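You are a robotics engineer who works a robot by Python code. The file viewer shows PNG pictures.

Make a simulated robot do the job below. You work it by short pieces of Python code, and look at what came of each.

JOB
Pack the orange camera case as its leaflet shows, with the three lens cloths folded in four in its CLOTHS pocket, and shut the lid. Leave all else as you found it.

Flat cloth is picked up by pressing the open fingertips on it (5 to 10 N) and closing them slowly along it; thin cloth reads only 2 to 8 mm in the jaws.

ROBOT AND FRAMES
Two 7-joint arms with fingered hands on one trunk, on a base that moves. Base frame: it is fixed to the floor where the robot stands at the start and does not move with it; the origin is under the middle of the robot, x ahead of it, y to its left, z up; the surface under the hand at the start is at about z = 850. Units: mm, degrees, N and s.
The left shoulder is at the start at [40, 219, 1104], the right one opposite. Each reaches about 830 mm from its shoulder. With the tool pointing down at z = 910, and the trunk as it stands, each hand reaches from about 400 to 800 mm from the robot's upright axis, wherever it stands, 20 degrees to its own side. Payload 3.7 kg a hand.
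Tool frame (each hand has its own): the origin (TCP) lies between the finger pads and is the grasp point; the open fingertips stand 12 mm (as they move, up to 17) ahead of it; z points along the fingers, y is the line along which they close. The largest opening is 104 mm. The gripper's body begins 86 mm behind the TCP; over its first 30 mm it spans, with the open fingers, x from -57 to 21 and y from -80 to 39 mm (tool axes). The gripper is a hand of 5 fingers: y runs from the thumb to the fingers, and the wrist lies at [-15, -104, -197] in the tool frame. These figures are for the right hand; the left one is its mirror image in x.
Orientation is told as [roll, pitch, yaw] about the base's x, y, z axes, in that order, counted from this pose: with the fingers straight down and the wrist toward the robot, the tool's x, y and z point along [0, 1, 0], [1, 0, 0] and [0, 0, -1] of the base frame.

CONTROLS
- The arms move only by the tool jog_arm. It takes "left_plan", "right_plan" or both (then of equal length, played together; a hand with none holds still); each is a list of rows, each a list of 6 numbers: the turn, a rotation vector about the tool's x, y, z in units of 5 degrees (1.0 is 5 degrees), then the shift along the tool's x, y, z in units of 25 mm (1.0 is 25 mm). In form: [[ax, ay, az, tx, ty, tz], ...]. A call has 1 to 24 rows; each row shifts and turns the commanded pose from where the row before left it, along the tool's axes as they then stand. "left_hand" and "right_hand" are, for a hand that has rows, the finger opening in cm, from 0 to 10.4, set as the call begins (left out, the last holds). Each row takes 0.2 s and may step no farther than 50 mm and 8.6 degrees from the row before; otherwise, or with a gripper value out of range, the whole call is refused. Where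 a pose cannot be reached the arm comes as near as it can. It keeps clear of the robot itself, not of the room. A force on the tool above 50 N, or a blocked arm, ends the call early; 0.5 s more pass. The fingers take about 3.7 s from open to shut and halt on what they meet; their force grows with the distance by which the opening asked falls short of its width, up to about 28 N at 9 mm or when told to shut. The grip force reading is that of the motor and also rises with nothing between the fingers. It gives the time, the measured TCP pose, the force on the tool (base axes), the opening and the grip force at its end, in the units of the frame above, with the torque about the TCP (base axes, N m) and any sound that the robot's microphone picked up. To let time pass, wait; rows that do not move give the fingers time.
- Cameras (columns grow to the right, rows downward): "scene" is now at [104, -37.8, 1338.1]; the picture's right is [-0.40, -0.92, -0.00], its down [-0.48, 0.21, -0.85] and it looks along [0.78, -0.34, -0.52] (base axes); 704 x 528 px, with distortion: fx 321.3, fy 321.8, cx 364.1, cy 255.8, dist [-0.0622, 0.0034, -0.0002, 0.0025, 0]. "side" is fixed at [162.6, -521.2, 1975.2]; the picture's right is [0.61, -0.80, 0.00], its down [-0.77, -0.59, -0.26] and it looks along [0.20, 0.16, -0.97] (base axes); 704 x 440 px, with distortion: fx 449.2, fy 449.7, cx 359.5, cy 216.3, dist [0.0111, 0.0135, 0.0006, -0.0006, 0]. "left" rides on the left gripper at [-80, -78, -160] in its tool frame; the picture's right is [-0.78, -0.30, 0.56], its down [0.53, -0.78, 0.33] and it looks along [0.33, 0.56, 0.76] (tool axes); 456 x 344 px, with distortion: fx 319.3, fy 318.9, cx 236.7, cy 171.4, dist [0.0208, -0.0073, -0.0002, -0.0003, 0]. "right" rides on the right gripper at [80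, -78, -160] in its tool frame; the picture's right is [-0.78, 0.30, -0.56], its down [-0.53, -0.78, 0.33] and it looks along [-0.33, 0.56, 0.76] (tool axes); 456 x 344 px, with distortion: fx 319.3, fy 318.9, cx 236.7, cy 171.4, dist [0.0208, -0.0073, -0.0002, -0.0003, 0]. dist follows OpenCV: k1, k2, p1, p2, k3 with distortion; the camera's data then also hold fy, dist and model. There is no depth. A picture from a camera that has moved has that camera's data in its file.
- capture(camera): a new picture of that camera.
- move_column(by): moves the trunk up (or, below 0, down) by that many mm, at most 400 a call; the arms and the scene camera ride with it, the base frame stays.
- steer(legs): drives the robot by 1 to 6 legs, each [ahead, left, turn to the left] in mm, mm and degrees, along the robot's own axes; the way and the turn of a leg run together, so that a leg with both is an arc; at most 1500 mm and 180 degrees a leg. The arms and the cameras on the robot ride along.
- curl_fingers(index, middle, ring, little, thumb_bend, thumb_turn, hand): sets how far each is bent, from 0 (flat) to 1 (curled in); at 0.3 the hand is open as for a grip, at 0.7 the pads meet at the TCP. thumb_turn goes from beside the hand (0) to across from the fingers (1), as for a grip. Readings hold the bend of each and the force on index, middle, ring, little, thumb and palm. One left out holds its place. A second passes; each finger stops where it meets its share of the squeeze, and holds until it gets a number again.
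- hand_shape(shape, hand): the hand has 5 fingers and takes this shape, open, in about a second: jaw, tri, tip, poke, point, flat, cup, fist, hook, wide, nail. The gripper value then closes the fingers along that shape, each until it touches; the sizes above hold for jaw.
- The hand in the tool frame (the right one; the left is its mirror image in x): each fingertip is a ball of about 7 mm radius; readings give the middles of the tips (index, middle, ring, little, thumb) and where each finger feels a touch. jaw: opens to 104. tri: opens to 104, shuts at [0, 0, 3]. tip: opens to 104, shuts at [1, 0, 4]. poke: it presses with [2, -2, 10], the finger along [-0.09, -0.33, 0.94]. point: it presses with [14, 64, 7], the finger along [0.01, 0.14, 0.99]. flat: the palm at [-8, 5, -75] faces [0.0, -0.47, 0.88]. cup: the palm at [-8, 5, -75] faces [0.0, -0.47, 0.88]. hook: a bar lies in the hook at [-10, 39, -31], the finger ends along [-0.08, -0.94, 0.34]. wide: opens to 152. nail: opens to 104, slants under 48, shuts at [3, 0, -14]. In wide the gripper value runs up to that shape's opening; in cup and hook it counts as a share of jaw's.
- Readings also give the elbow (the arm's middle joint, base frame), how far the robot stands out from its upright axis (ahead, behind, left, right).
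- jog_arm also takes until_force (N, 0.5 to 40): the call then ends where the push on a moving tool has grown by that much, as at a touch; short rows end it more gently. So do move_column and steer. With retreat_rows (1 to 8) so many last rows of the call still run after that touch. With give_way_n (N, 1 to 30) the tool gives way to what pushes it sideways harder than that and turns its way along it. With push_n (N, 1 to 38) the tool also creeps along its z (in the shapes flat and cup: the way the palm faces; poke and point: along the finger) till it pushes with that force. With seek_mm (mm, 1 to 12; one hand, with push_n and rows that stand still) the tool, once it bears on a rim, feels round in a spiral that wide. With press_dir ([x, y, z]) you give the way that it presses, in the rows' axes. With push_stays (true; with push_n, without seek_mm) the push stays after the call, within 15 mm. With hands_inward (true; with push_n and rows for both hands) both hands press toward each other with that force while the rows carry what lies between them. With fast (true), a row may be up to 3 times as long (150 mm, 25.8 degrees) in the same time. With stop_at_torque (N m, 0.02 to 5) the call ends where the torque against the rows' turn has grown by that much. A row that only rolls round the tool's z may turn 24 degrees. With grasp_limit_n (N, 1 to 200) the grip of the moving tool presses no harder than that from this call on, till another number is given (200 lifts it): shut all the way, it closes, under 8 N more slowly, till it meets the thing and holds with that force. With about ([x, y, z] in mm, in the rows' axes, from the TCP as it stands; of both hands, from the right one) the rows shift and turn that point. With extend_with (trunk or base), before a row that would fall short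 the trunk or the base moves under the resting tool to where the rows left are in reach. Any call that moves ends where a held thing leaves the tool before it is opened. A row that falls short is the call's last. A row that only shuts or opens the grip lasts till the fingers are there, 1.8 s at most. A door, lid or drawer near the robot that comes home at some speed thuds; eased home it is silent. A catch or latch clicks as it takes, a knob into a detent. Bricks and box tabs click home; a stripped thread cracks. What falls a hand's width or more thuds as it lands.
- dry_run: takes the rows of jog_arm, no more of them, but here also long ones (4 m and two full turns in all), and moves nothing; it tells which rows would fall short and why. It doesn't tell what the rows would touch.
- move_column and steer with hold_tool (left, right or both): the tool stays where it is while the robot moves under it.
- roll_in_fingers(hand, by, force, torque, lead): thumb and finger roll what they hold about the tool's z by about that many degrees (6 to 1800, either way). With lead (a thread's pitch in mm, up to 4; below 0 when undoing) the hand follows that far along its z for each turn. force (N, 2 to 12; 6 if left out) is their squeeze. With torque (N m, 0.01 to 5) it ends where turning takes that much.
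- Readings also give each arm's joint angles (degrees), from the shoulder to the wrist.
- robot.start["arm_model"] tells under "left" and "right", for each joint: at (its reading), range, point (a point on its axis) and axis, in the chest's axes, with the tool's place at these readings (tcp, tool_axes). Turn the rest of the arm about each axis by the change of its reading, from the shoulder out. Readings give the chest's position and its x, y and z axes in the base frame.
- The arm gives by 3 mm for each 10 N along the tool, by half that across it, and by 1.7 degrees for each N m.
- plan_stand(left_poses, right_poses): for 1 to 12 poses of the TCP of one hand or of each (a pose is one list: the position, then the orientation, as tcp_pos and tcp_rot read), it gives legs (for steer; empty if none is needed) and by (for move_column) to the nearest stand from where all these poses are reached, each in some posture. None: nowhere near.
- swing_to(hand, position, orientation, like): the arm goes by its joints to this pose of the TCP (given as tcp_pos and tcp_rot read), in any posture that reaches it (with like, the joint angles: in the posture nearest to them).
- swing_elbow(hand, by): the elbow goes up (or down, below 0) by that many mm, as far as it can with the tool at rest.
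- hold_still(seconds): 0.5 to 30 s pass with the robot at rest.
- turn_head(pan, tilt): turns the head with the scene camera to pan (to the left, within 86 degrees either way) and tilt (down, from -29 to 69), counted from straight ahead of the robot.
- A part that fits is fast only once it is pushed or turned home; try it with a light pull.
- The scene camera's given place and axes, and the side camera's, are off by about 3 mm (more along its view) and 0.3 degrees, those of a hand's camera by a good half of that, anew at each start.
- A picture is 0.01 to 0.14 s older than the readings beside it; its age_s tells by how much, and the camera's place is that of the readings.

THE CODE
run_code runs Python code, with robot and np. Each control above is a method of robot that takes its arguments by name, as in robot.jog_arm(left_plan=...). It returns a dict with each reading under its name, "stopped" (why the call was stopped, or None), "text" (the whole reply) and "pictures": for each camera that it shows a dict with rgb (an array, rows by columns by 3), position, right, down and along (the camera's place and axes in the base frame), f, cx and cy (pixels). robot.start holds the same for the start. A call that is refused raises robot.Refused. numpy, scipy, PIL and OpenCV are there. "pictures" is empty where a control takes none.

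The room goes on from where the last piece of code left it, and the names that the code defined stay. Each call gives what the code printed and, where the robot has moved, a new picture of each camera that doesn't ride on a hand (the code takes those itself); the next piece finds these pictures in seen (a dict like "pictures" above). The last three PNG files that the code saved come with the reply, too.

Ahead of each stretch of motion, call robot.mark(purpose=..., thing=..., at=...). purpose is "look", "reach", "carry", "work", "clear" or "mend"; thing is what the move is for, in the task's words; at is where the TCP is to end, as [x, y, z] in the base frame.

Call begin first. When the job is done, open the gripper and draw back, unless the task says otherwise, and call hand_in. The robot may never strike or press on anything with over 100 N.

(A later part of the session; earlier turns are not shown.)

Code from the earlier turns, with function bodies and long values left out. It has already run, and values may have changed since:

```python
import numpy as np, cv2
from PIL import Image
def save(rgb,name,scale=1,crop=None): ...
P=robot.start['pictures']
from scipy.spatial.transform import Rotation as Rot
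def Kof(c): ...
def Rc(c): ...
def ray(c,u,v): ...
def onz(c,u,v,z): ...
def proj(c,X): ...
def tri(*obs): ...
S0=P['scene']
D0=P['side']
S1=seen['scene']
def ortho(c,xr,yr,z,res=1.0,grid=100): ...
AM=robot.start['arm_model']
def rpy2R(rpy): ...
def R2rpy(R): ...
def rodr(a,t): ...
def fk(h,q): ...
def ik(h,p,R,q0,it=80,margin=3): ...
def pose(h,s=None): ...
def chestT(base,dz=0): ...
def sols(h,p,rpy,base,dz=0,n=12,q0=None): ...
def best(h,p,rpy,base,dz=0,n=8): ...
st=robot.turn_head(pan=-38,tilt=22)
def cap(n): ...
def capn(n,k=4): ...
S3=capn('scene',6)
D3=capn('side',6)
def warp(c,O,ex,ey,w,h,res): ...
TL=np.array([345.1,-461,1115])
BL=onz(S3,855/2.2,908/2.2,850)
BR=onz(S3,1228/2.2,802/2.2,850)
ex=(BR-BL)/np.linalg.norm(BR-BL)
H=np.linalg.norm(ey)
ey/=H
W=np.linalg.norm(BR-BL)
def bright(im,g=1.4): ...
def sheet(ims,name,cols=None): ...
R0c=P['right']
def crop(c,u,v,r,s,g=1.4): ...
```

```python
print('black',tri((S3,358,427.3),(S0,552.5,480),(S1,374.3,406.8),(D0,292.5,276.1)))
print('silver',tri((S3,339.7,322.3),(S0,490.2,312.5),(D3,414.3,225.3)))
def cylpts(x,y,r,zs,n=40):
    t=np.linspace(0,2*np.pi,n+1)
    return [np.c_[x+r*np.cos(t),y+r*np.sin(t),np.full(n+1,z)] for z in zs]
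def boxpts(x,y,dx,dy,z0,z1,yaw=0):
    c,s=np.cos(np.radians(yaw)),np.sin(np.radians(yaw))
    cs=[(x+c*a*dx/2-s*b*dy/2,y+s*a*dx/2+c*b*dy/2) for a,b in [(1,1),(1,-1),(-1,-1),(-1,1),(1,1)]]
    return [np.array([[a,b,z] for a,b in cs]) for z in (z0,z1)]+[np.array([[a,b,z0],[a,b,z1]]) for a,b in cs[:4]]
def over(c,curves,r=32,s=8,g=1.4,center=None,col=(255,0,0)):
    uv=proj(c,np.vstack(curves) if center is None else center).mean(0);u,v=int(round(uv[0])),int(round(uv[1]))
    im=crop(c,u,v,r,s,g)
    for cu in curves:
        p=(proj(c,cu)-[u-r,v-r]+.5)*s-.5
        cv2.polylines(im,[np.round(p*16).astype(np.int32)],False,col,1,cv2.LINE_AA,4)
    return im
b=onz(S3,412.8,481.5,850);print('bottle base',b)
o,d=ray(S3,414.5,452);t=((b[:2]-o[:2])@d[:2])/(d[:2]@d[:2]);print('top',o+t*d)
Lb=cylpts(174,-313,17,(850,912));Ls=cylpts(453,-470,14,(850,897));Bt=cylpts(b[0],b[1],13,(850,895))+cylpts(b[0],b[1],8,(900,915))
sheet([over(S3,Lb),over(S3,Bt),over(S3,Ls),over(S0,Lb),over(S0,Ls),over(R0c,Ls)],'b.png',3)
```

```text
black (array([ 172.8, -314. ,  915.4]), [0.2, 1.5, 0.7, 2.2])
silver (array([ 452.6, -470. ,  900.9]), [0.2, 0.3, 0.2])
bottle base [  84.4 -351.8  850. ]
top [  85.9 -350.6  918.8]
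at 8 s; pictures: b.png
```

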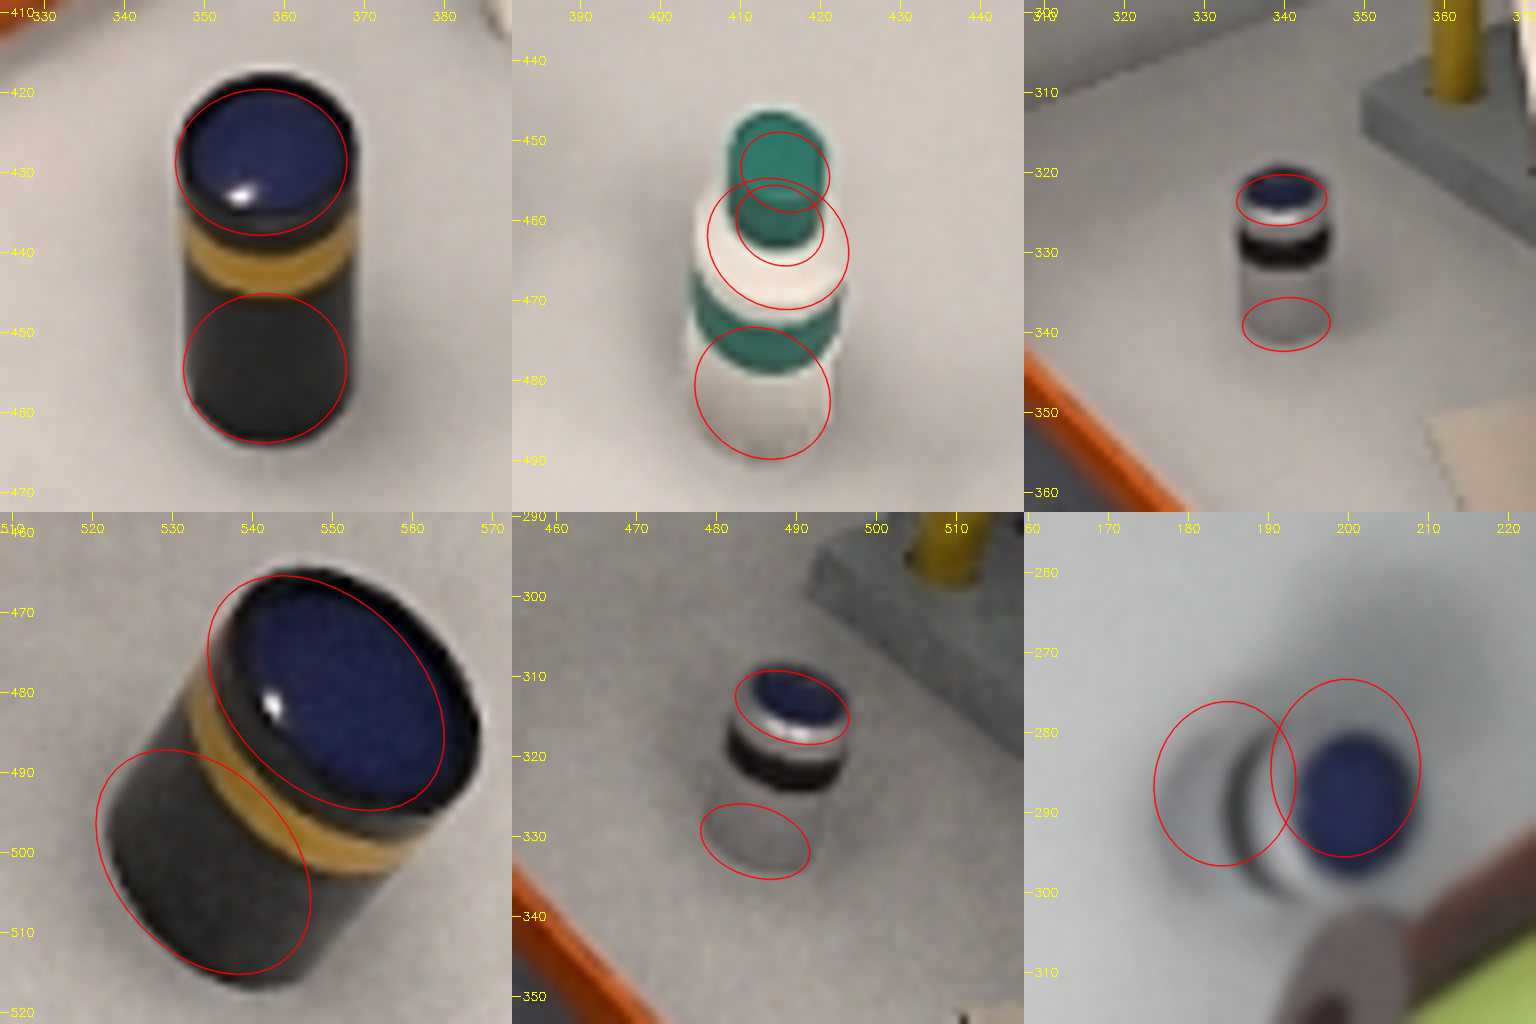

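```python
base=(-211.6,-38.6,-0.4)
def rep(h,p,rpy,base,dz,n=10):
    o=sols(h,p,rpy,base,dz,n)
    if not o: print(p,rpy,'none');return
    b=max(o,key=lambda x:x[1]); hi=max(o,key=lambda x:x[2][2])
    print(p,rpy,'m%.0f'%b[1],np.round(b[0]).astype(int),'el',np.round(b[2]).astype(int),'| high m%.0f'%hi[1],np.round(hi[2]).astype(int))
for dz in (125,):
    for p,yaws in [((85,-351,910),(-60,-30,0,30,60)),((173,-314,905),(-30,0,30)),((436,-208,910),(-20,0,20)),((436,-331,915),(-20,0,20))]:
        for y in yaws: rep('right',p,(0,0,y),base,dz)
for b2 in [(0,-100,0),(-30,-120,0)]:
    print(b2)
    for p,rpy in [((453,-470,894),(0,0,-70)),((436,-271,900),(0,0,-30)),((502,-578,920),(0,0,0)),((374,-196,920),(0,0,0)),((507,-726,920),(0,0,0)),((507,-726,920),(0,0,-30)),((455,-590,905),(0,-12,0)),((455,-590,905),(0,12,0)),((455,-730,905),(0,12,0)),((316,-206,905),(0,12,0)),((316,-330,905),(0,12,0))]:
        rep('right',p,rpy,b2,125)
print(rpy2R((0,12,0))@[-15,-104,-197])
```

```text
(85, -351, 910) (0, 0, -60) none
(85, -351, 910) (0, 0, -30) none
(85, -351, 910) (0, 0, 0) none
(85, -351, 910) (0, 0, 30) m8 [ 45 100 -81 136  51 -26  25] el [-197 -572 1256] | high m8 [-197 -572 1256]
(85, -351, 910) (0, 0, 60) m19 [ 100   97 -126  125  100  -40  -45] el [-198 -573 1214] | high m19 [-182 -574 1245]
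(173, -314, 905) (0, 0, -30) m11 [  98   59 -130  133   32  -79  120] el [   0 -523 1240] | high m6 [  17 -508 1271]
(173, -314, 905) (0, 0, 0) m11 [ 100   72 -132  133   27  -54   86] el [ -63 -555 1236] | high m3 [ -50 -548 1258]
(173, -314, 905) (0, 0, 30) m19 [ 62  81 -87 125  55 -37  27] el [-114 -567 1198] | high m19 [ -98 -565 1230]
(436, -208, 910) (0, 0, -20) m48 [ 78  25 -93  69  46 -66  77] el [ 116 -375 1168] | high m26 [ 129 -356 1234]
(436, -208, 910) (0, 0, 0) m53 [ 77  30 -92  71  52 -53  54] el [ 104 -399 1168] | high m27 [ 119 -382 1232]
(436, -208, 910) (0, 0, 20) m55 [ 77  32 -90  67  69 -44  23] el [  98 -409 1166] | high m18 [ 118 -383 1249]
(436, -331, 915) (0, 0, -20) m56 [ 76  39 -88  70  49 -59  64] el [  77 -443 1168] | high m41 [  86 -439 1205]
(436, -331, 915) (0, 0, 0) m64 [ 73  42 -83  69  59 -49  35] el [  64 -457 1159] | high m38 [  76 -453 1211]
(436, -331, 915) (0, 0, 20) m60 [ 60  39 -55  62  66 -55  -5] el [  56 -443 1112] | high m21 [  85 -441 1239]
(0, -100, 0)
(453, -470, 894) (0, 0, -70) m24 [  82   59 -107  108   48  -91  127] el [ 219 -578 1199] | high m24 [ 219 -578 1199]
(436, -271, 900) (0, 0, -30) m23 [  83   40 -109  121   39  -90  120] el [ 293 -506 1191] | high m13 [ 320 -460 1281]
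(502, -578, 920) (0, 0, 0) m55 [ 51  77 -64  89  73 -41  15] el [ 113 -623 1183] | high m7 [ 139 -619 1254]
(374, -196, 920) (0, 0, 0) m10 [  91   34 -119  134   34  -81  113] el [ 314 -479 1228] | high m10 [ 325 -450 1278]
(507, -726, 920) (0, 0, 0) m49 [ 57  71 -64  51 104 -46 -31] el [ 144 -612 1173] | high m10 [ 170 -608 1237]
(507, -726, 920) (0, 0, -30) m64 [ 44  72 -47  66  63 -48  26] el [ 128 -615 1158] | high m6 [ 158 -612 1250]
(455, -590, 905) (0, -12, 0) m44 [ 63  90 -93 100  50 -15  41] el [  58 -635 1220] | high m3 [  58 -635 1220]
(455, -590, 905) (0, 12, 0) m57 [ 57  79 -72  87  80 -51  10] el [ 110 -625 1193] | high m3 [ 135 -620 1258]
(455, -730, 905) (0, 12, 0) m50 [ 75  74 -93  52 110 -51 -29] el [ 142 -617 1201] | high m15 [ 158 -613 1233]
(316, -206, 905) (0, 12, 0) m7 [  92   35 -121  137   44  -77  113] el [ 309 -487 1231] | high m7 [ 309 -487 1231]
(316, -330, 905) (0, 12, 0) m3 [ 104   64 -137  141   39  -63   92] el [ 188 -598 1253] | high m3 [ 188 -598 1253]
(-30, -120, 0)
(453, -470, 894) (0, 0, -70) m28 [  91   50 -119  101   55  -85  131] el [ 228 -569 1226] | high m22 [ 234 -563 1242]
(436, -271, 900) (0, 0, -30) m30 [  88   33 -114  113   44  -85  121] el [ 285 -497 1212] | high m14 [ 300 -455 1284]
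(502, -578, 920) (0, 0, 0) m59 [ 32  64 -31  85  62 -56  10] el [ 105 -618 1113] | high m19 [ 135 -630 1244]
(374, -196, 920) (0, 0, 0) m17 [ 71  35 -95 127  31 -89  94] el [ 267 -503 1142] | high m17 [ 295 -478 1236]
(507, -726, 920) (0, 0, 0) m46 [ 74  68 -91  48 115 -41 -31] el [ 144 -623 1193] | high m18 [ 160 -618 1228]
(507, -726, 920) (0, 0, -30) m61 [ 68  70 -81  63  69 -43  33] el [ 130 -629 1186] | high m20 [ 148 -624 1235]
(455, -590, 905) (0, -12, 0) m46 [ 61  85 -87  98  48 -19  43] el [  53 -652 1207] | high m3 [  70 -650 1236]
(455, -590, 905) (0, 12, 0) m60 [ 64  74 -78  84  79 -53  13] el [ 110 -636 1187] | high m16 [ 131 -631 1248]
(455, -730, 905) (0, 12, 0) m48 [ 58  68 -62  50  93 -58 -24] el [ 130 -625 1167] | high m31 [ 145 -625 1218]
(316, -206, 905) (0, 12, 0) m14 [  93   32 -118  130   48  -75  110] el [ 289 -489 1233] | high m13 [ 291 -485 1242]
(316, -330, 905) (0, 12, 0) m8 [  82   63 -109  136   43  -70   84] el [ 168 -612 1203] | high m8 [ 180 -606 1230]
[-60.8 -15.  214.3]
at 8 s; pictures: none, as the robot has not moved
```

```python
# obstacle point clouds
LTR=TL+ex*W
aa,bb=np.meshgrid(np.linspace(0,W,43),np.linspace(0,H,31))
LEAF=TL+aa.ravel()[:,None]*ex+bb.ravel()[:,None]*ey
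print('lid TR',tri((S0,437,216.5),(S3,279.5,248.5),(D3,418,134.5)),tri((S0,431.5,214.5),(S3,277,248.3)),'lidTR front',tri((S0,436.5,218),(D3,409,145)))
lid=[]
for y in np.linspace(-366,10,38):
    for t in np.linspace(0,1,22):
        lid.append([487+t*46,y,897+t*200])
for y in (-366,10):
    for t in np.linspace(0,1,22):
        for s in (15,30,42): lid.append([487+t*46+s,y,897+t*200-s*.22])
for y in np.linspace(-225,-130,10): lid.append([560,y,1135])
LID=np.array(lid)
from scipy.spatial import cKDTree
TLEAF=cKDTree(LEAF);TLID=cKDTree(LID)
def armspheres(h,q,base,dz):
    cp,cR=chestT(base,dz);p,R,pts,axs=fk(h,q);pts=pts@cR.T+cp;p=cR@p+cp;R=cR@R;axs=axs@cR.T
    sx=1 if h=='right' else -1
    C=[];rr=[]
    for t in np.linspace(.3,1,6): C.append(pts[1]+t*(pts[3]-pts[1]));rr.append(60)
    for t in np.linspace(0.1,.9,10): C.append(pts[3]+t*(pts[5]-pts[3]));rr.append(48)
    C.append(pts[5]);rr.append(55)
    for v,r_ in [((-15,-70,-152),42),((-15,-40,-115),42),((-15,-5,-90),40),((80,-78,-160),28),((35,-75,-158),15)]:
        C.append(p+R@(np.array(v)*[sx,1,1]));rr.append(r_)
    return np.array(C),np.array(rr)
def clear(h,q,base,dz):
    C,rr=armspheres(h,q,base,dz)
    return (TLEAF.query(C)[0]-rr).min(),(TLID.query(C)[0]-rr).min()
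def manifold(h,p,rpy,base,dz,q0=None,step=4):
    cp,cR=chestT(base,dz); pl=cR.T@(np.array(p,float)-cp); Rl=cR.T@(rpy2R(rpy) if np.ndim(rpy)==1 else rpy)
    rg=np.array(AM[h]['range'],float)
    q,e=ik(h,pl,Rl,q0 if q0 is not None else [80,55,-90,90,60,-55,40],it=100)
    if e>1: return []
    out=[q]
    for sg in (1,-1):
        qq=q.copy();prev=None;seq=[]
        for k in range(120):
            pp,RR,pts,axs=fk(h,qq);J=np.vstack([np.cross(axs,pp-pts).T,200*axs.T])
            n=np.linalg.svd(J)[2][-1]
            if prev is None: n=n*sg*np.sign(n[0])
            elif n@prev<0: n=-n
            prev=n;q2=qq+n*step
            if (q2<rg[:,0]+3).any() or (q2>rg[:,1]-3).any(): break
            qq,e=ik(h,pl,Rl,q2,it=10)
            if e>1: break
            seq.append(qq)
        out=out+seq if sg==1 else seq[::-1]+out
    return out
def show(h,p,rpy,base,dz,q0=None,every=6):
    M=manifold(h,p,rpy,base,dz,q0);cp,cR=chestT(base,dz)
    print(p,rpy,base,len(M))
    for q in M[::every]+M[-1:]:
        print('   ',np.round(q).astype(int),np.round(cR@fk(h,q)[2][3]+cp).astype(int),np.round(clear(h,q,base,dz)))
show('right',(455,-590,905),(0,12,0),(0,-100,0),125)
show('right',(455,-590,905),(0,12,0),(-80,-100,0),125)
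show('right',(455,-590,905),(0,12,0),(0,0,0),125)
show('right',(455,-590,905),(0,12,0),(0,-100,0),125,q0=[0,110,-30,90,60,-55,40])
```

```text
lid TR (array([ 560.1, -377.1, 1089.4]), [9.5, 2.8, 11.4]) (array([ 552.6, -369.5, 1092.7]), [1.4, 1.4]) lidTR front (array([ 535.9, -369. , 1094.5]), [0.3, 0.3])
(455, -590, 905) (0, 12, 0) (0, -100, 0) 123
    [ 115   19  144   87  -94  -37 -104] [ 316 -430 1342] [ 37. 155.]
    [ 107   10  132   87  -82  -49 -103] [ 340 -386 1308] [ 35. 155.]
    [  97    3  120   87  -71  -62 -100] [ 355 -351 1261] [ 28. 155.]
    [ 87  -2 107  87 -61 -73 -94] [ 357 -327 1206] [  9. 142.]
    [ 75  -4  93  87 -51 -83 -87] [ 348 -317 1149] [-14. 133.]
    [ 64  -3  80  87 -39 -92 -79] [ 328 -320 1095] [-29. 138.]
    [ 54   0  67  87 -27 -98 -69] [ 301 -336 1049] [-34. 152.]
    [  44    5   56   87  -13 -102  -58] [ 268 -362 1013] [-45. 155.]
    [  36   12   45   87    1 -104  -46] [ 232 -397  990] [-46. 155.]
    [  29   20   34   87   15 -102  -34] [ 196 -439  981] [-45. 155.]
    [ 23  30  24  87  29 -98 -22] [ 161 -484  988] [-41. 155.]
    [ 18  41  14  87  42 -90 -12] [ 132 -530 1012] [-44. 155.]
    [ 15  53   3  87  53 -81  -4] [ 111 -571 1051] [-42. 155.]
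    [ 17  64 -11  87  63 -71   3] [ 101 -601 1099] [-41. 155.]
    [ 25  72 -28  87  71 -62   7] [ 101 -616 1140] [-35. 155.]
    [ 37  76 -47  87  76 -56   9] [ 105 -623 1168] [-26. 155.]
    [ 52  79 -65  87  79 -52  10] [ 109 -625 1187] [-19. 155.]
    [ 67  79 -83  87  82 -49  11] [ 113 -626 1202] [-13. 155.]
    [  82   79 -101   87   85  -46   11] [ 117 -626 1216] [ -8. 155.]
    [  97   78 -120   87   88  -43   11] [ 123 -625 1231] [ -3. 155.]
    [ 111   76 -138   87   92  -39   11] [ 131 -621 1250] [  2. 155.]
    [ 115   74 -144   87   94  -37   11] [ 135 -620 1257] [  5. 155.]
(455, -590, 905) (0, 12, 0) (-80, -100, 0) 111
    [ 106   16  143   67 -104  -41  -81] [ 255 -416 1296] [ 20. 155.]
    [ 99   9 129  67 -89 -51 -82] [ 269 -384 1267] [ 14. 155.]
    [ 91   4 115  67 -75 -60 -80] [ 275 -360 1228] [  3. 155.]
    [ 82   1 101  67 -62 -70 -76] [ 273 -345 1184] [-14. 155.]
    [ 73   1  86  67 -49 -78 -70] [ 264 -343 1139] [-34. 155.]
    [ 64   3  71  67 -36 -85 -63] [ 247 -352 1098] [-43. 155.]
    [ 56   7  57  67 -22 -90 -54] [ 225 -372 1063] [-41. 155.]
    [ 49  13  44  67  -8 -92 -45] [ 200 -400 1038] [-45. 155.]
    [ 43  20  30  67   7 -92 -35] [ 174 -435 1026] [-42. 155.]
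    [ 39  28  17  67  22 -90 -25] [ 149 -473 1027] [-40. 155.]
    [ 37  37   3  67  36 -85 -16] [ 127 -511 1041] [-41. 155.]
    [ 38  46 -12  67  49 -79  -9] [ 112 -545 1067] [-44. 155.]
    [ 42  54 -28  67  60 -71  -4] [ 103 -569 1098] [-41. 155.]
    [ 50  60 -46  67  70 -64   0] [ 101 -584 1130] [-37. 155.]
    [ 60  63 -65  67  78 -58   2] [ 103 -592 1158] [-28. 155.]
    [ 72  65 -84  67  86 -53   3] [ 108 -595 1184] [-20. 155.]
    [  83   64 -103   67   94  -47    3] [ 114 -595 1208] [-11. 155.]
    [  94   62 -121   67  103  -41    1] [ 123 -590 1233] [ -4. 155.]
    [ 103   59 -138   67  114  -35   -2] [ 136 -581 1257] [  3. 155.]
    [ 106   57 -143   67  119  -34   -4] [ 140 -577 1265] [  5. 155.]
(455, -590, 905) (0, 12, 0) (0, 0, 0) 117
    [ 109   32  143   65 -111  -43  -91] [ 292 -398 1301] [ 26. 155.]
    [102  26 132  65 -95 -53 -94] [ 315 -370 1277] [ 24. 155.]
    [ 94  21 119  65 -80 -63 -93] [ 331 -345 1241] [ 16. 155.]
    [ 85  17 106  65 -66 -73 -90] [ 337 -328 1197] [  0. 152.]
    [ 75  15  93  65 -52 -82 -84] [ 331 -320 1151] [-20. 145.]
    [ 65  16  80  65 -37 -89 -77] [ 314 -323 1108] [-37. 150.]
    [ 56  18  68  65 -22 -94 -68] [ 290 -335 1072] [-44. 155.]
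    [ 48  23  56  65  -7 -96 -59] [ 259 -355 1045] [-44. 155.]
    [ 40  28  44  65   9 -96 -49] [ 226 -381 1031] [-39. 155.]
    [ 33  36  32  65  25 -93 -40] [ 192 -412 1029] [-45. 155.]
    [ 28  44  20  65  40 -88 -31] [ 161 -444 1042] [-39. 155.]
    [ 25  53   7  65  54 -80 -24] [ 137 -473 1068] [-42. 155.]
    [ 25  62  -8  65  67 -72 -19] [ 122 -497 1102] [-38. 155.]
    [ 30  69 -26  65  78 -64 -17] [ 116 -512 1136] [-33. 155.]
    [ 40  74 -44  65  87 -58 -16] [ 116 -519 1162] [-25. 156.]
    [ 53  76 -63  65  93 -54 -16] [ 119 -522 1181] [-20. 156.]
    [ 66  77 -82  65  99 -50 -16] [ 123 -523 1197] [-16. 156.]
    [  80   77 -100   65  104  -47  -17] [ 128 -523 1211] [-12. 156.]
    [  94   76 -119   65  110  -44  -18] [ 134 -521 1226] [ -8. 156.]
    [ 106   74 -137   65  119  -40  -21] [ 142 -518 1244] [ -3. 155.]
    [ 109   73 -143   65  122  -38  -22] [ 146 -517 1250] [ -1. 155.]
(455, -590, 905) (0, 12, 0) (0, -100, 0) 122
    [ 115   18  143   87  -93  -37 -104] [ 318 -426 1340] [ 37. 155.]
    [ 106    9  131   87  -81  -50 -103] [ 342 -383 1305] [ 35. 155.]
    [ 97   2 119  87 -71 -63 -99] [ 355 -348 1257] [ 26. 155.]
    [ 86  -2 106  87 -60 -74 -94] [ 357 -326 1201] [  7. 141.]
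    [ 75  -4  92  87 -50 -84 -87] [ 346 -316 1145] [-16. 133.]
    [ 63  -3  79  87 -38 -92 -78] [ 326 -321 1091] [-29. 139.]
    [ 53   0  67  87 -26 -99 -68] [ 299 -337 1046] [-33. 153.]
    [  44    6   55   87  -12 -103  -57] [ 265 -365 1011] [-44. 155.]
    [  35   13   44   87    2 -104  -45] [ 230 -400  988] [-45. 155.]
    [  28   21   34   87   16 -102  -33] [ 193 -442  981] [-45. 155.]
    [ 22  31  24  87  30 -97 -22] [ 159 -488  989] [-40. 155.]
    [ 18  42  13  87  42 -90 -11] [ 130 -533 1014] [-45. 155.]
    [ 15  54   2  87  54 -80  -3] [ 109 -574 1054] [-42. 155.]
    [ 17  65 -13  87  64 -70   3] [ 101 -602 1102] [-41. 155.]
    [ 26  72 -30  87  71 -62   7] [ 102 -617 1143] [-35. 155.]
    [ 38  77 -48  87  76 -56   9] [ 105 -623 1170] [-25. 156.]
    [ 53  79 -66  87  79 -52  10] [ 109 -625 1188] [-18. 156.]
    [ 68  79 -85  87  82 -49  11] [ 113 -626 1203] [-13. 156.]
    [  83   79 -103   87   85  -46   11] [ 118 -626 1217] [ -8. 156.]
    [  98   78 -121   87   88  -43   11] [ 123 -624 1232] [ -3. 156.]
    [ 112   75 -139   87   92  -38   11] [ 132 -621 1251] [  3. 155.]
    [ 114   75 -142   87   93  -37   11] [ 134 -620 1255] [  4. 155.]
at 8 s; pictures: none, as the robot has not moved
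```

```python
sheet([crop(D3,478,268,50,7,2.2),crop(S0,535,292,50,7,2.2)],'a.png')
sheet([bright(ortho(D3,(400,560),(-780,-540),z,0.33,50),2.2) for z in (864,905)],'b.png')
res=[]
for hd in (-40,-20,0,20):
  for bx in (-80,-20,40):
    for by in (-120,-40):
        b=(bx,by,hd);row=[]
        for pit in (10,28):
            M=manifold('right',(455,-590,905),(0,pit,0),b,128,step=8)
            M=[q for q in M if -125<=q[2]<=-20]
            row.append(max([clear('right',q,b,128)[0] for q in M]) if M else np.nan)
        M=manifold('right',(455,-730,905),(0,20,0),b,128,step=8);M=[q for q in M if -125<=q[2]<=-20]
        row.append(max([clear('right',q,b,128)[0] for q in M]) if M else np.nan)
        print(b,np.round(row))
```

```text
(-80, -120, -40) [nan nan nan]
(-80, -40, -40) [nan nan nan]
(-20, -120, -40) [-21.  nan  nan]
(-20, -40, -40) [nan nan nan]
(40, -120, -40) [-9. -1. nan]
(40, -40, -40) [-19.  nan  nan]
(-80, -120, -20) [-14.  nan  nan]
(-80, -40, -20) [nan nan nan]
(-20, -120, -20) [-5. 16. nan]
(-20, -40, -20) [-14.  nan  nan]
(40, -120, -20) [-3. 28. 16.]
(40, -40, -20) [-7. 15. nan]
(-80, -120, 0) [-7. 19. nan]
(-80, -40, 0) [-11.  nan  nan]
(-20, -120, 0) [-5. 29. 19.]
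(-20, -40, 0) [-10.  19.  nan]
(40, -120, 0) [-6. 31. 26.]
(40, -40, 0) [-11.  23.  12.]
(-80, -120, 20) [22. 21. 20.]
(-80, -40, 20) [11. 16. nan]
(-20, -120, 20) [28. 79. 60.]
(-20, -40, 20) [17. 61. nan]
(40, -120, 20) [32. 91. 74.]
(40, -40, 20) [21. 75. 42.]
at 8 s; pictures: a.png, b.png
```

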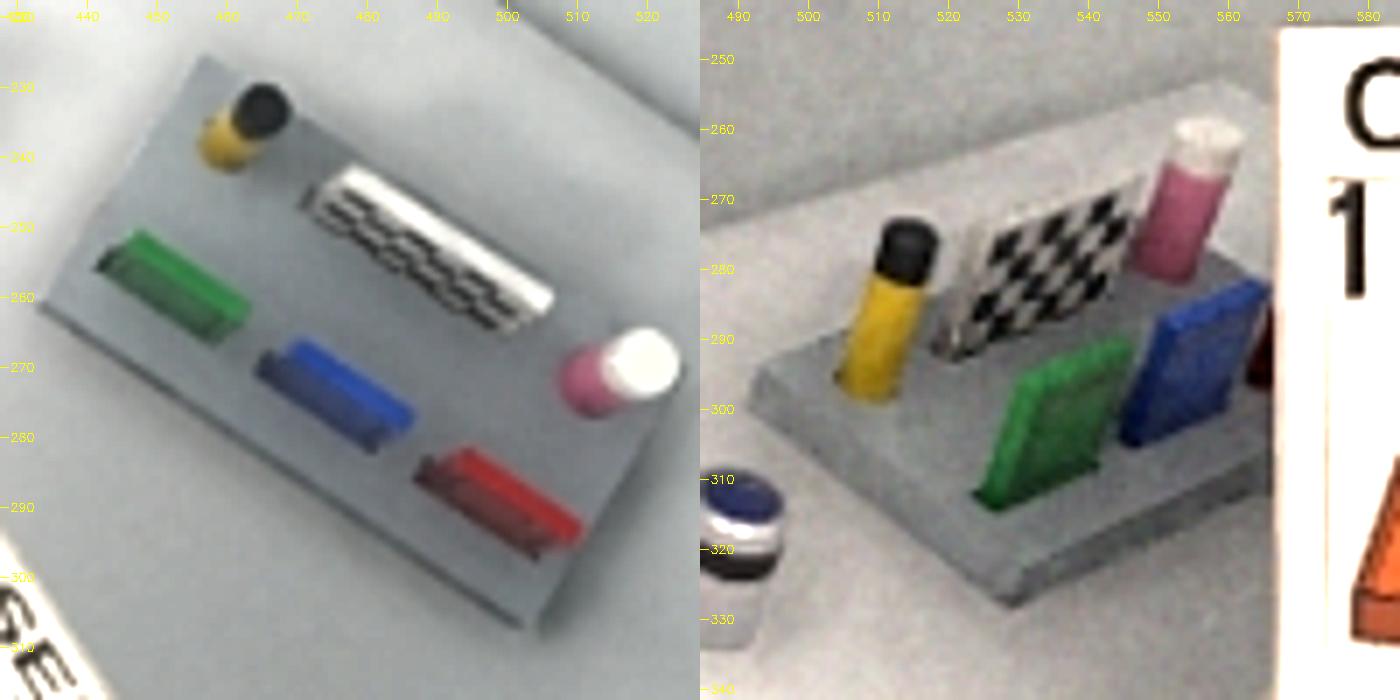

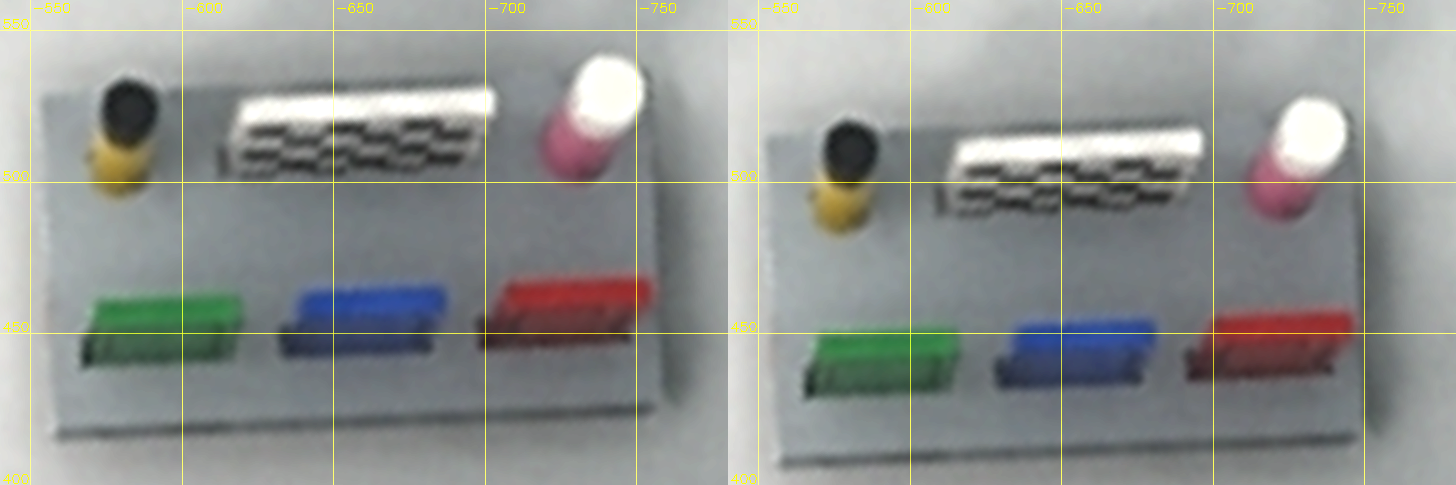

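```python
print('side table corner',tri((D0,287,366.5),(S3,486,521)), onz(D0,287,366.5,800))
print('green top',tri((D3,446.5,252.3),(S0,532,295.5)),tri((D3,462.3,261.5),(S0,545.5,290.5)))
print('blue top',tri((D3,469.3,267.5),(S0,551.5,286.8)),tri((D3,486,277),(S0,564.5,282.3)))
print('chart top',tri((D3,477,242.8),(S0,523,275)),tri((D3,505.5,260.2),(S0,547,267.5)))
print('yellow',tri((D3,465,233.3),(S0,514.3,275.3)),'pink',tri((D3,519.7,269),(S0,557.3,260.7)))
print('rack',tri((D3,433.3,260.8),(S0,529,323)),tri((D3,457,225.7),(S0,492.5,295)))
show('right',(447,-591,897),(0,10,0),(-70,-110,22),128,every=4)
show('right',(447,-591,897),(0,10,0),(-90,-110,30),128,every=4)
show('right',(452,-722,897),(0,10,0),(-90,-110,30),128,every=4)
show('right',(316,-330,902),(0,10,0),(-90,-110,30),128,every=8)
show('right',(316,-206,902),(0,10,0),(-90,-110,30),128,every=8)
```

```text
side table corner (array([  -7.6, -422.6,  791.5]), [2.0, 2.0]) [  -4.6 -422.5  800. ]
green top (array([ 441. , -569.8,  920.2]), [0.8, 0.8]) (array([ 444.3, -612.7,  918.6]), [0.9, 0.9])
blue top (array([ 443.8, -632.7,  921.2]), [1.3, 1.3]) (array([ 447.3, -677.2,  919.1]), [0.9, 0.9])
chart top (array([ 505.8, -614.5,  917.9]), [1.8, 1.8]) (array([ 508.4, -692.6,  918.2]), [1.5, 1.5])
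yellow (array([ 502.7, -578.5,  930.1]), [0.6, 0.6]) pink (array([ 509.4, -728.2,  926.9]), [0.1, 0.1])
rack (array([ 418.4, -558. ,  865.8]), [1.5, 1.5]) (array([ 527.7, -555.2,  864.4]), [0.0, 0.0])
(447, -591, 897) (0, 10, 0) (-70, -110, 22) 71
    [-15 113 -46  88 161 -11 -36] [ 200 -557 1337] [ 12. 164.]
    [-11 112 -48  88 149 -12 -26] [ 192 -563 1332] [ 11. 163.]
    [ -6 110 -50  88 137 -13 -17] [ 184 -569 1326] [ 10. 163.]
    [  0 108 -53  88 126 -16  -8] [ 174 -577 1318] [  8. 163.]
    [  9 106 -58  88 117 -19  -2] [ 163 -584 1307] [  5. 163.]
    [ 21 105 -65  88 109 -22   2] [ 152 -591 1296] [  3. 163.]
    [ 33 104 -73  88 104 -25   4] [ 143 -597 1284] [ -1. 164.]
    [ 45 103 -81  88 100 -28   6] [ 134 -601 1272] [ -4. 163.]
    [ 57 103 -90  88  96 -31   7] [ 127 -604 1260] [ -8. 163.]
    [ 70 103 -99  88  93 -34   7] [ 120 -607 1248] [-12. 163.]
    [  82  104 -108   88   90  -38    7] [ 113 -609 1235] [-16. 164.]
    [  95  105 -117   88   86  -41    7] [ 106 -610 1219] [-21. 164.]
    [ 107  107 -124   88   82  -46    6] [  99 -609 1199] [-26. 164.]
    [ 120  110 -130   88   78  -51    5] [  92 -607 1175] [-33. 164.]
    [ 132  114 -135   88   73  -57    3] [  87 -600 1144] [-41. 164.]
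    [ 143  120 -137   88   67  -65    0] [  86 -588 1109] [-40. 164.]
    [ 153  125 -136   88   60  -72   -4] [  90 -569 1073] [-38. 164.]
    [ 163  131 -134   88   53  -80   -9] [ 100 -545 1040] [-43. 164.]
    [ 167  134 -133   88   49  -83  -12] [ 107 -532 1026] [-45. 164.]
(447, -591, 897) (0, 10, 0) (-90, -110, 30) 60
    [ 11 111 -73  85 159 -14 -37] [ 193 -548 1329] [ 10. 163.]
    [ 18 111 -76  85 147 -15 -28] [ 185 -554 1324] [  9. 164.]
    [ 25 110 -80  85 137 -16 -20] [ 176 -560 1317] [  7. 164.]
    [ 34 110 -85  85 127 -19 -13] [ 165 -567 1307] [  5. 164.]
    [ 44 110 -90  85 118 -22  -7] [ 154 -574 1296] [  2. 164.]
    [ 55 110 -96  85 110 -26  -3] [ 143 -580 1282] [ -2. 163.]
    [  67  110 -103   85  103  -30    0] [ 131 -586 1265] [ -7. 163.]
    [  79  112 -109   85   97  -35    1] [ 119 -590 1245] [-13. 163.]
    [  92  114 -114   85   91  -40    2] [ 108 -592 1222] [-20. 163.]
    [ 104  116 -119   85   84  -47    2] [  98 -591 1194] [-28. 163.]
    [ 116  119 -122   85   78  -53    0] [  90 -587 1162] [-37. 163.]
    [ 128  123 -123   85   72  -61   -2] [  87 -577 1127] [-42. 164.]
    [ 139  128 -123   85   65  -69   -6] [  89 -561 1091] [-40. 164.]
    [ 149  132 -122   85   57  -76  -10] [  97 -541 1057] [-39. 164.]
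    [ 159  136 -120   85   50  -83  -15] [ 111 -516 1028] [-45. 164.]
    [ 166  139 -118   85   43  -88  -20] [ 125 -495 1011] [-42. 164.]
(452, -722, 897) (0, 10, 0) (-90, -110, 30) 43
    [  58   99 -110   46  160  -40  -54] [ 185 -568 1244] [ 12. 273.]
    [  70  100 -117   46  152  -41  -50] [ 178 -572 1238] [  8. 273.]
    [  81  101 -122   46  143  -43  -47] [ 170 -575 1229] [  4. 273.]
    [  93  103 -126   46  134  -45  -43] [ 163 -577 1219] [ -2. 273.]
    [ 104  105 -128   46  124  -48  -40] [ 155 -579 1205] [ -8. 273.]
    [ 114  107 -129   46  113  -51  -38] [ 149 -579 1188] [-16. 273.]
    [ 125  110 -128   46  102  -56  -36] [ 145 -577 1170] [-25. 273.]
    [ 134  113 -126   46   90  -60  -36] [ 144 -572 1149] [-34. 273.]
    [ 144  115 -123   46   79  -65  -36] [ 146 -565 1129] [-42. 273.]
    [ 153  118 -120   46   68  -70  -38] [ 153 -555 1110] [-39. 273.]
    [ 162  120 -115   46   57  -75  -40] [ 164 -543 1094] [-40. 273.]
    [ 166  121 -113   46   51  -77  -42] [ 170 -537 1087] [-43. 273.]
(316, -330, 902) (0, 10, 0) (-90, -110, 30) 0
(316, -206, 902) (0, 10, 0) (-90, -110, 30) 0
at 8 s; pictures: none, as the robot has not moved
```

```python
def brief(s,hs=('right',)):
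    print('t',s.get('time_s'),'stopped:',s['stopped'], 'base',s.get('robot x, y, heading'),'chest',s.get('chest position'))
    for h in hs:
        print(' ',h,s[h+'_tcp_pos'],s[h+'_tcp_rot'],'F',s[h+'_ft_force'],'open',s[h+'_opening'],'grip',s[h+'_grasp_force'],'\n    q',s[h+'_joint angles'],'el',s[h+'_elbow'],'ff',s[h+'_finger forces'])
    extra=[l for l in s['text'].split('\n') if not any(l.startswith(k) for k in ('left_','right_','time_s','trunk travel','robot x','stands out','chest','head pan'))]
    if extra: print('  ',extra)
robot.mark(purpose='reach',thing='green-capped bottle',at=[85,-351,898])
st=robot.move_column(by=128);brief(st)
st=robot.hand_shape(shape='tri',hand='right');brief(st);print(st['right_fingertips'],st['right_bend'],st['stands out'])
save(cap('right')['rgb'],'a.png',2)
```

```text
t 9.8 stopped: None base [-211.4, -38.5, -0.4] chest [-208.2, -41.0, 1231.8]
  right [215.0, -405.3, 1268.6] [0.2, 0.4, -0.6] F [0.1, -0.1, 0.4] open 103.6 grip 0.0 
    q [113.7, 72.7, -70.3, 106.1, 88.1, -98.0, 32.9] el [-73.0, -556.0, 1284.0] ff [0.0, 0.0, 0.1, 0.1, 0.0, 0.0]
t 10.7 stopped: None base [-211.5, -38.5, -0.4] chest [-208.5, -40.9, 1231.8]
  right [214.9, -405.2, 1269.3] [0.2, 0.3, -0.6] F [0.0, -0.1, 0.5] open 102.0 grip 0.0 
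    q [113.7, 72.7, -70.3, 106.0, 88.1, -98.1, 32.9] el [-72.0, -556.0, 1284.1] ff [0.0, 0.0, 0.0, 0.1, 0.0, 0.0]
[[8.7, 58.4, 2.4], [-8.1, 58.5, 4.2], [-25.8, -7.9, -50.2], [-37.3, -10.3, -55.6], [-0.2, -58.8, 2.3]] [0.31, 0.3, 0.92, 0.92, 0.3, 0.97] [500.0, 290.0, 410.0, 590.0]
at 11 s; pictures: scene, side, a.png
```

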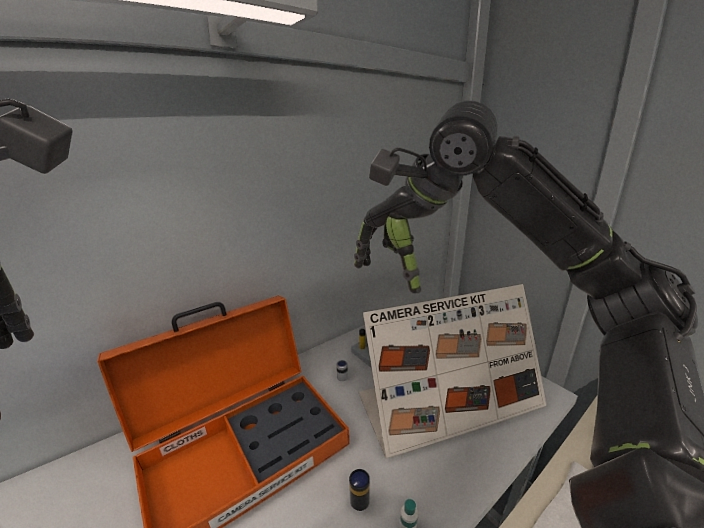

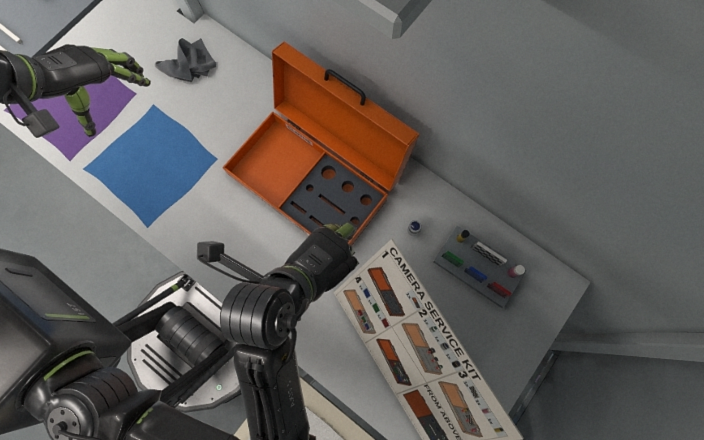

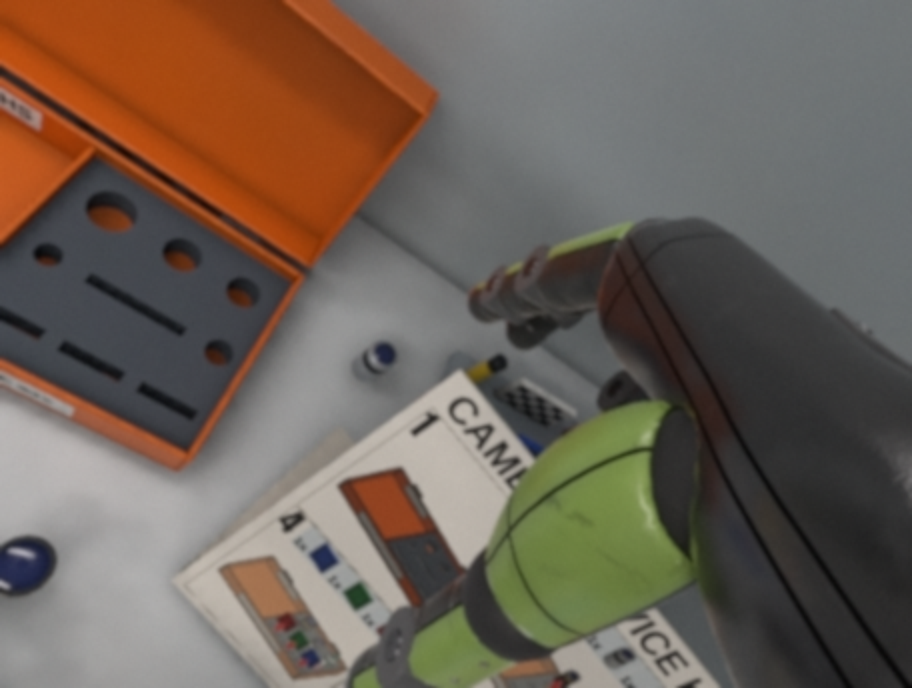

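```python
from scipy.interpolate import CubicSpline, PchipInterpolator
from scipy.spatial.transform import Slerp
CMD={}
def cur(h):
    return CMD.get(h) or pose(h)
def toR(x): 
    x=np.array(x,float); return rpy2R(x) if x.ndim==1 else x
def dense(h,wps,start=None,blend=40):
    p0,R0_=start or cur(h)
    Ps=[p0]+[np.array(w[0],float) for w in wps]; Rs=[R0_]
    for w in wps: Rs.append(Rs[-1] if w[1] is None else toR(w[1]))
    L=[0]
    for i in range(1,len(Ps)):
        L.append(L[-1]+max(np.linalg.norm(Ps[i]-Ps[i-1]),5.8*np.degrees(Rot.from_matrix(Rs[i]@Rs[i-1].T).magnitude()),1e-3))
    L=np.array(L);n=max(int(L[-1]/1.0),20);s=np.linspace(0,L[-1],n)
    Pd=np.stack([np.interp(s,L,np.array(Ps)[:,k]) for k in range(3)],1)
    Q=Slerp(L,Rot.from_matrix(Rs))(s).as_quat()
    for i in range(1,n):
        if Q[i]@Q[i-1]<0:Q[i]*=-1
    X=np.c_[Pd,Q]
    w=int(min(blend/(L[-1]/(n-1)),n//2-1))
    if len(wps)>1 and w>0:
        Xp=np.r_[2*X[0]-X[w:0:-1],X,2*X[-1]-X[-2:-w-2:-1]]
        k=np.hanning(2*w+3)[1:-1];k/=k.sum()
        X=np.stack([np.convolve(Xp[:,j],k,'valid') for j in range(7)],1)
    return X
def timed(X,v=45,v0=14,v1=10,acc=14,n=None):
    Rr=Rot.from_quat(X[:,3:])
    ds=np.maximum(np.linalg.norm(np.diff(X[:,:3],axis=0),axis=1),5.8*np.degrees((Rr[1:]*Rr[:-1].inv()).magnitude()))+1e-6
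    s=np.r_[0,np.cumsum(ds)];sm=(s[1:]+s[:-1])/2
    vel=np.minimum(v,np.minimum(np.sqrt(min(v0,v)**2+2*acc*sm),np.sqrt(min(v1,v)**2+2*acc*(s[-1]-sm))))
    t=np.r_[0,np.cumsum(ds/vel)];N=n or int(np.ceil(t[-1]))
    tt=np.linspace(0,t[-1],N+1)
    Y=np.stack([np.interp(tt,t,X[:,j]) for j in range(7)],1)
    return [(y[:3],Rot.from_quat(y[3:]).as_matrix()) for y in Y]
def torows(T):
    return [list(np.r_[np.degrees(Rot.from_matrix(a[1].T@b[1]).as_rotvec())/5,a[1].T@(b[0]-a[0])/25].astype(float)) for a,b in zip(T[:-1],T[1:])]
def plan(h,wps,start=None,blend=40,**kw): return timed(dense(h,wps,start,blend),**kw)
def dry(h,wps,**kw):
    T=plan(h,wps,**kw);rows=torows(T)
    if len(rows)>24: rows=torows(timed(dense(h,wps),n=24))
    o=robot.dry_run(**{h+'_plan':rows});print(len(T)-1,'rows:',o['text'])
def go(h,wps,hand=None,hold=0,opts={},quiet=False,**kw):
    global st
    T=plan(h,wps,**kw);rows=torows(T)+[[0.]*6]*hold
    k=int(np.ceil(len(rows)/24));per=int(np.ceil(len(rows)/k))
    for i in range(0,len(rows),per):
        a={h+'_plan':rows[i:i+per]};a.update(opts)
        if hand is not None and i==0:a[h+'_hand']=hand
        st=robot.jog_arm(**a)
        if st['stopped']: break
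    if not quiet or st['stopped']: brief(st,(h,)); print('   err',np.array(st[h+'_tcp_pos'])-T[-1][0],len(rows),'rows')
    return st
S4=capn('scene');D4=capn('side');H4=capn('right')
print(tri((S3,414.3,452),(S4,410.6,505.5)))
dry('right',[((150,-365,1080),(0,0,30)),((86,-351,985),(0,0,50)),((86,-351,894),(0,0,50))])
dry('right',[((150,-365,1080),(0,0,30)),((86,-351,985),(0,0,35)),((86,-351,894),(0,0,35))])
sheet([over(S4,cylpts(86,-351,14,(850,897))+cylpts(86,-351,8.5,(900,919))),over(S3,cylpts(86,-351,14,(850,897))+cylpts(86,-351,8.5,(900,919)))],'a.png')
```

```text
(array([  79.2, -343.6,  931.7]), [1.1, 1.1])
11 rows: every row is in reach
right fingertips at the last pose, as now bent (base frame): [[115.0, -300.0, 892.0], [130.0, -311.0, 891.0], [100.0, -373.0, 945.0], [107.0, -382.0, 950.0], [47.0, -395.0, 893.0]]
11 rows: every row is in reach
right fingertips at the last pose, as now bent (base frame): [[127.0, -310.0, 892.0], [138.0, -324.0, 891.0], [93.0, -376.0, 945.0], [98.0, -386.0, 950.0], [37.0, -384.0, 893.0]]
at 11 s; pictures: scene, side, a.png
```

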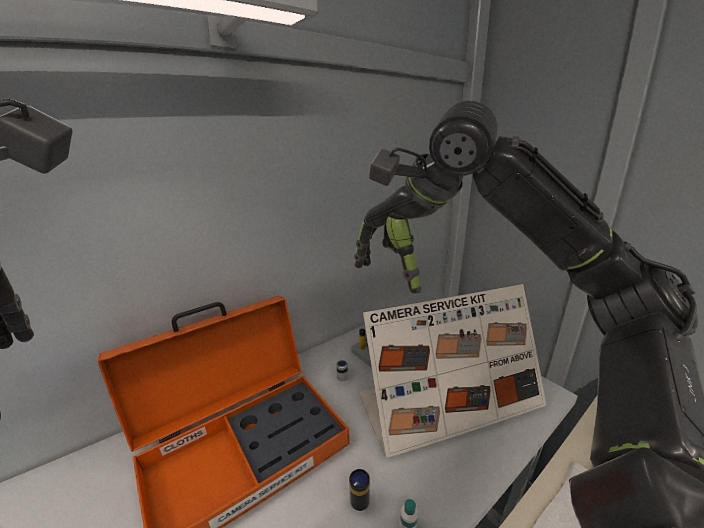

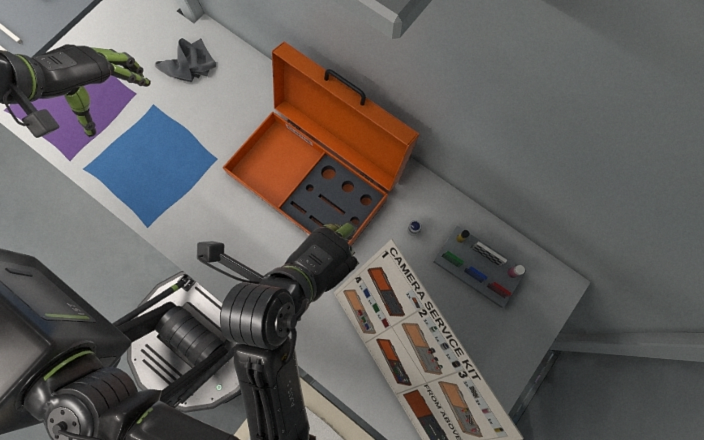

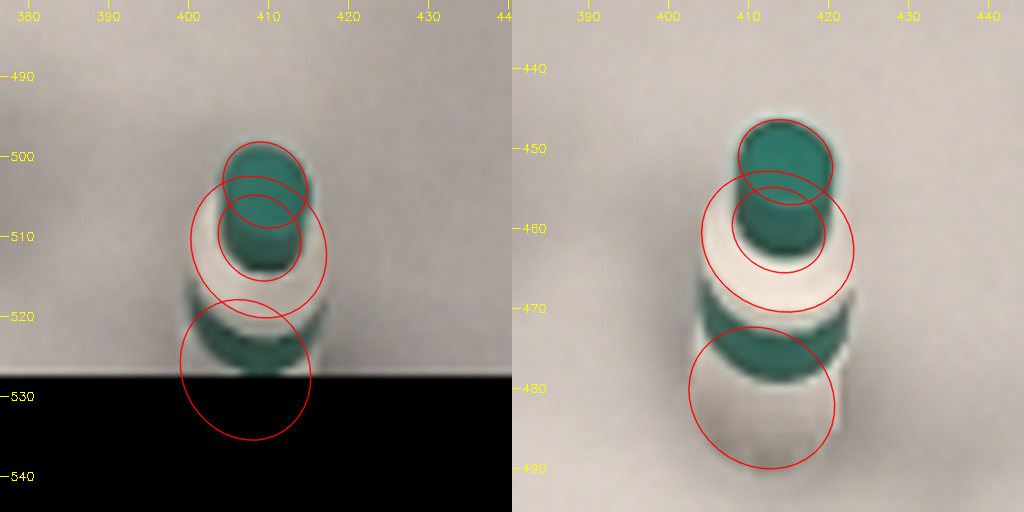

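```python
robot.mark(purpose='reach',thing='green-capped bottle',at=[86,-351,894])
st=robot.turn_head(pan=-30,tilt=50)
go('right',[((150,-365,1080),(0,0,28)),((86,-351,990),(0,0,45)),((86,-351,955),(0,0,45))],hand=5.6)
H=capn('right');S=capn('scene')
Bt=cylpts(86,-351,14,(850,898))+cylpts(86,-351,8.5,(902,919))
sheet([over(H,Bt,60,5),over(S,Bt,60,5)],'a.png');save(H['rgb'],'b.png',2)
```

```text
t 15.1 stopped: None base [-211.5, -38.5, -0.4] chest [-209.4, -40.9, 1231.4]
  right [85.2, -350.0, 956.2] [0.0, 0.0, 44.8] F [0.2, -0.1, 0.3] open 54.4 grip 0.1 
    q [82.3, 103.1, -102.1, 135.2, 87.8, -39.1, -17.6] el [-225.0, -572.1, 1235.1] ff [0.1, 0.0, 0.0, 0.1, 0.0, 0.1]
   ["right joints allow a turn about the tool's z of: [20.0, -200.0]"]
   err [-0.8  1.   1.2] 10 rows
at 15 s; pictures: scene, side, a.png, b.png
```

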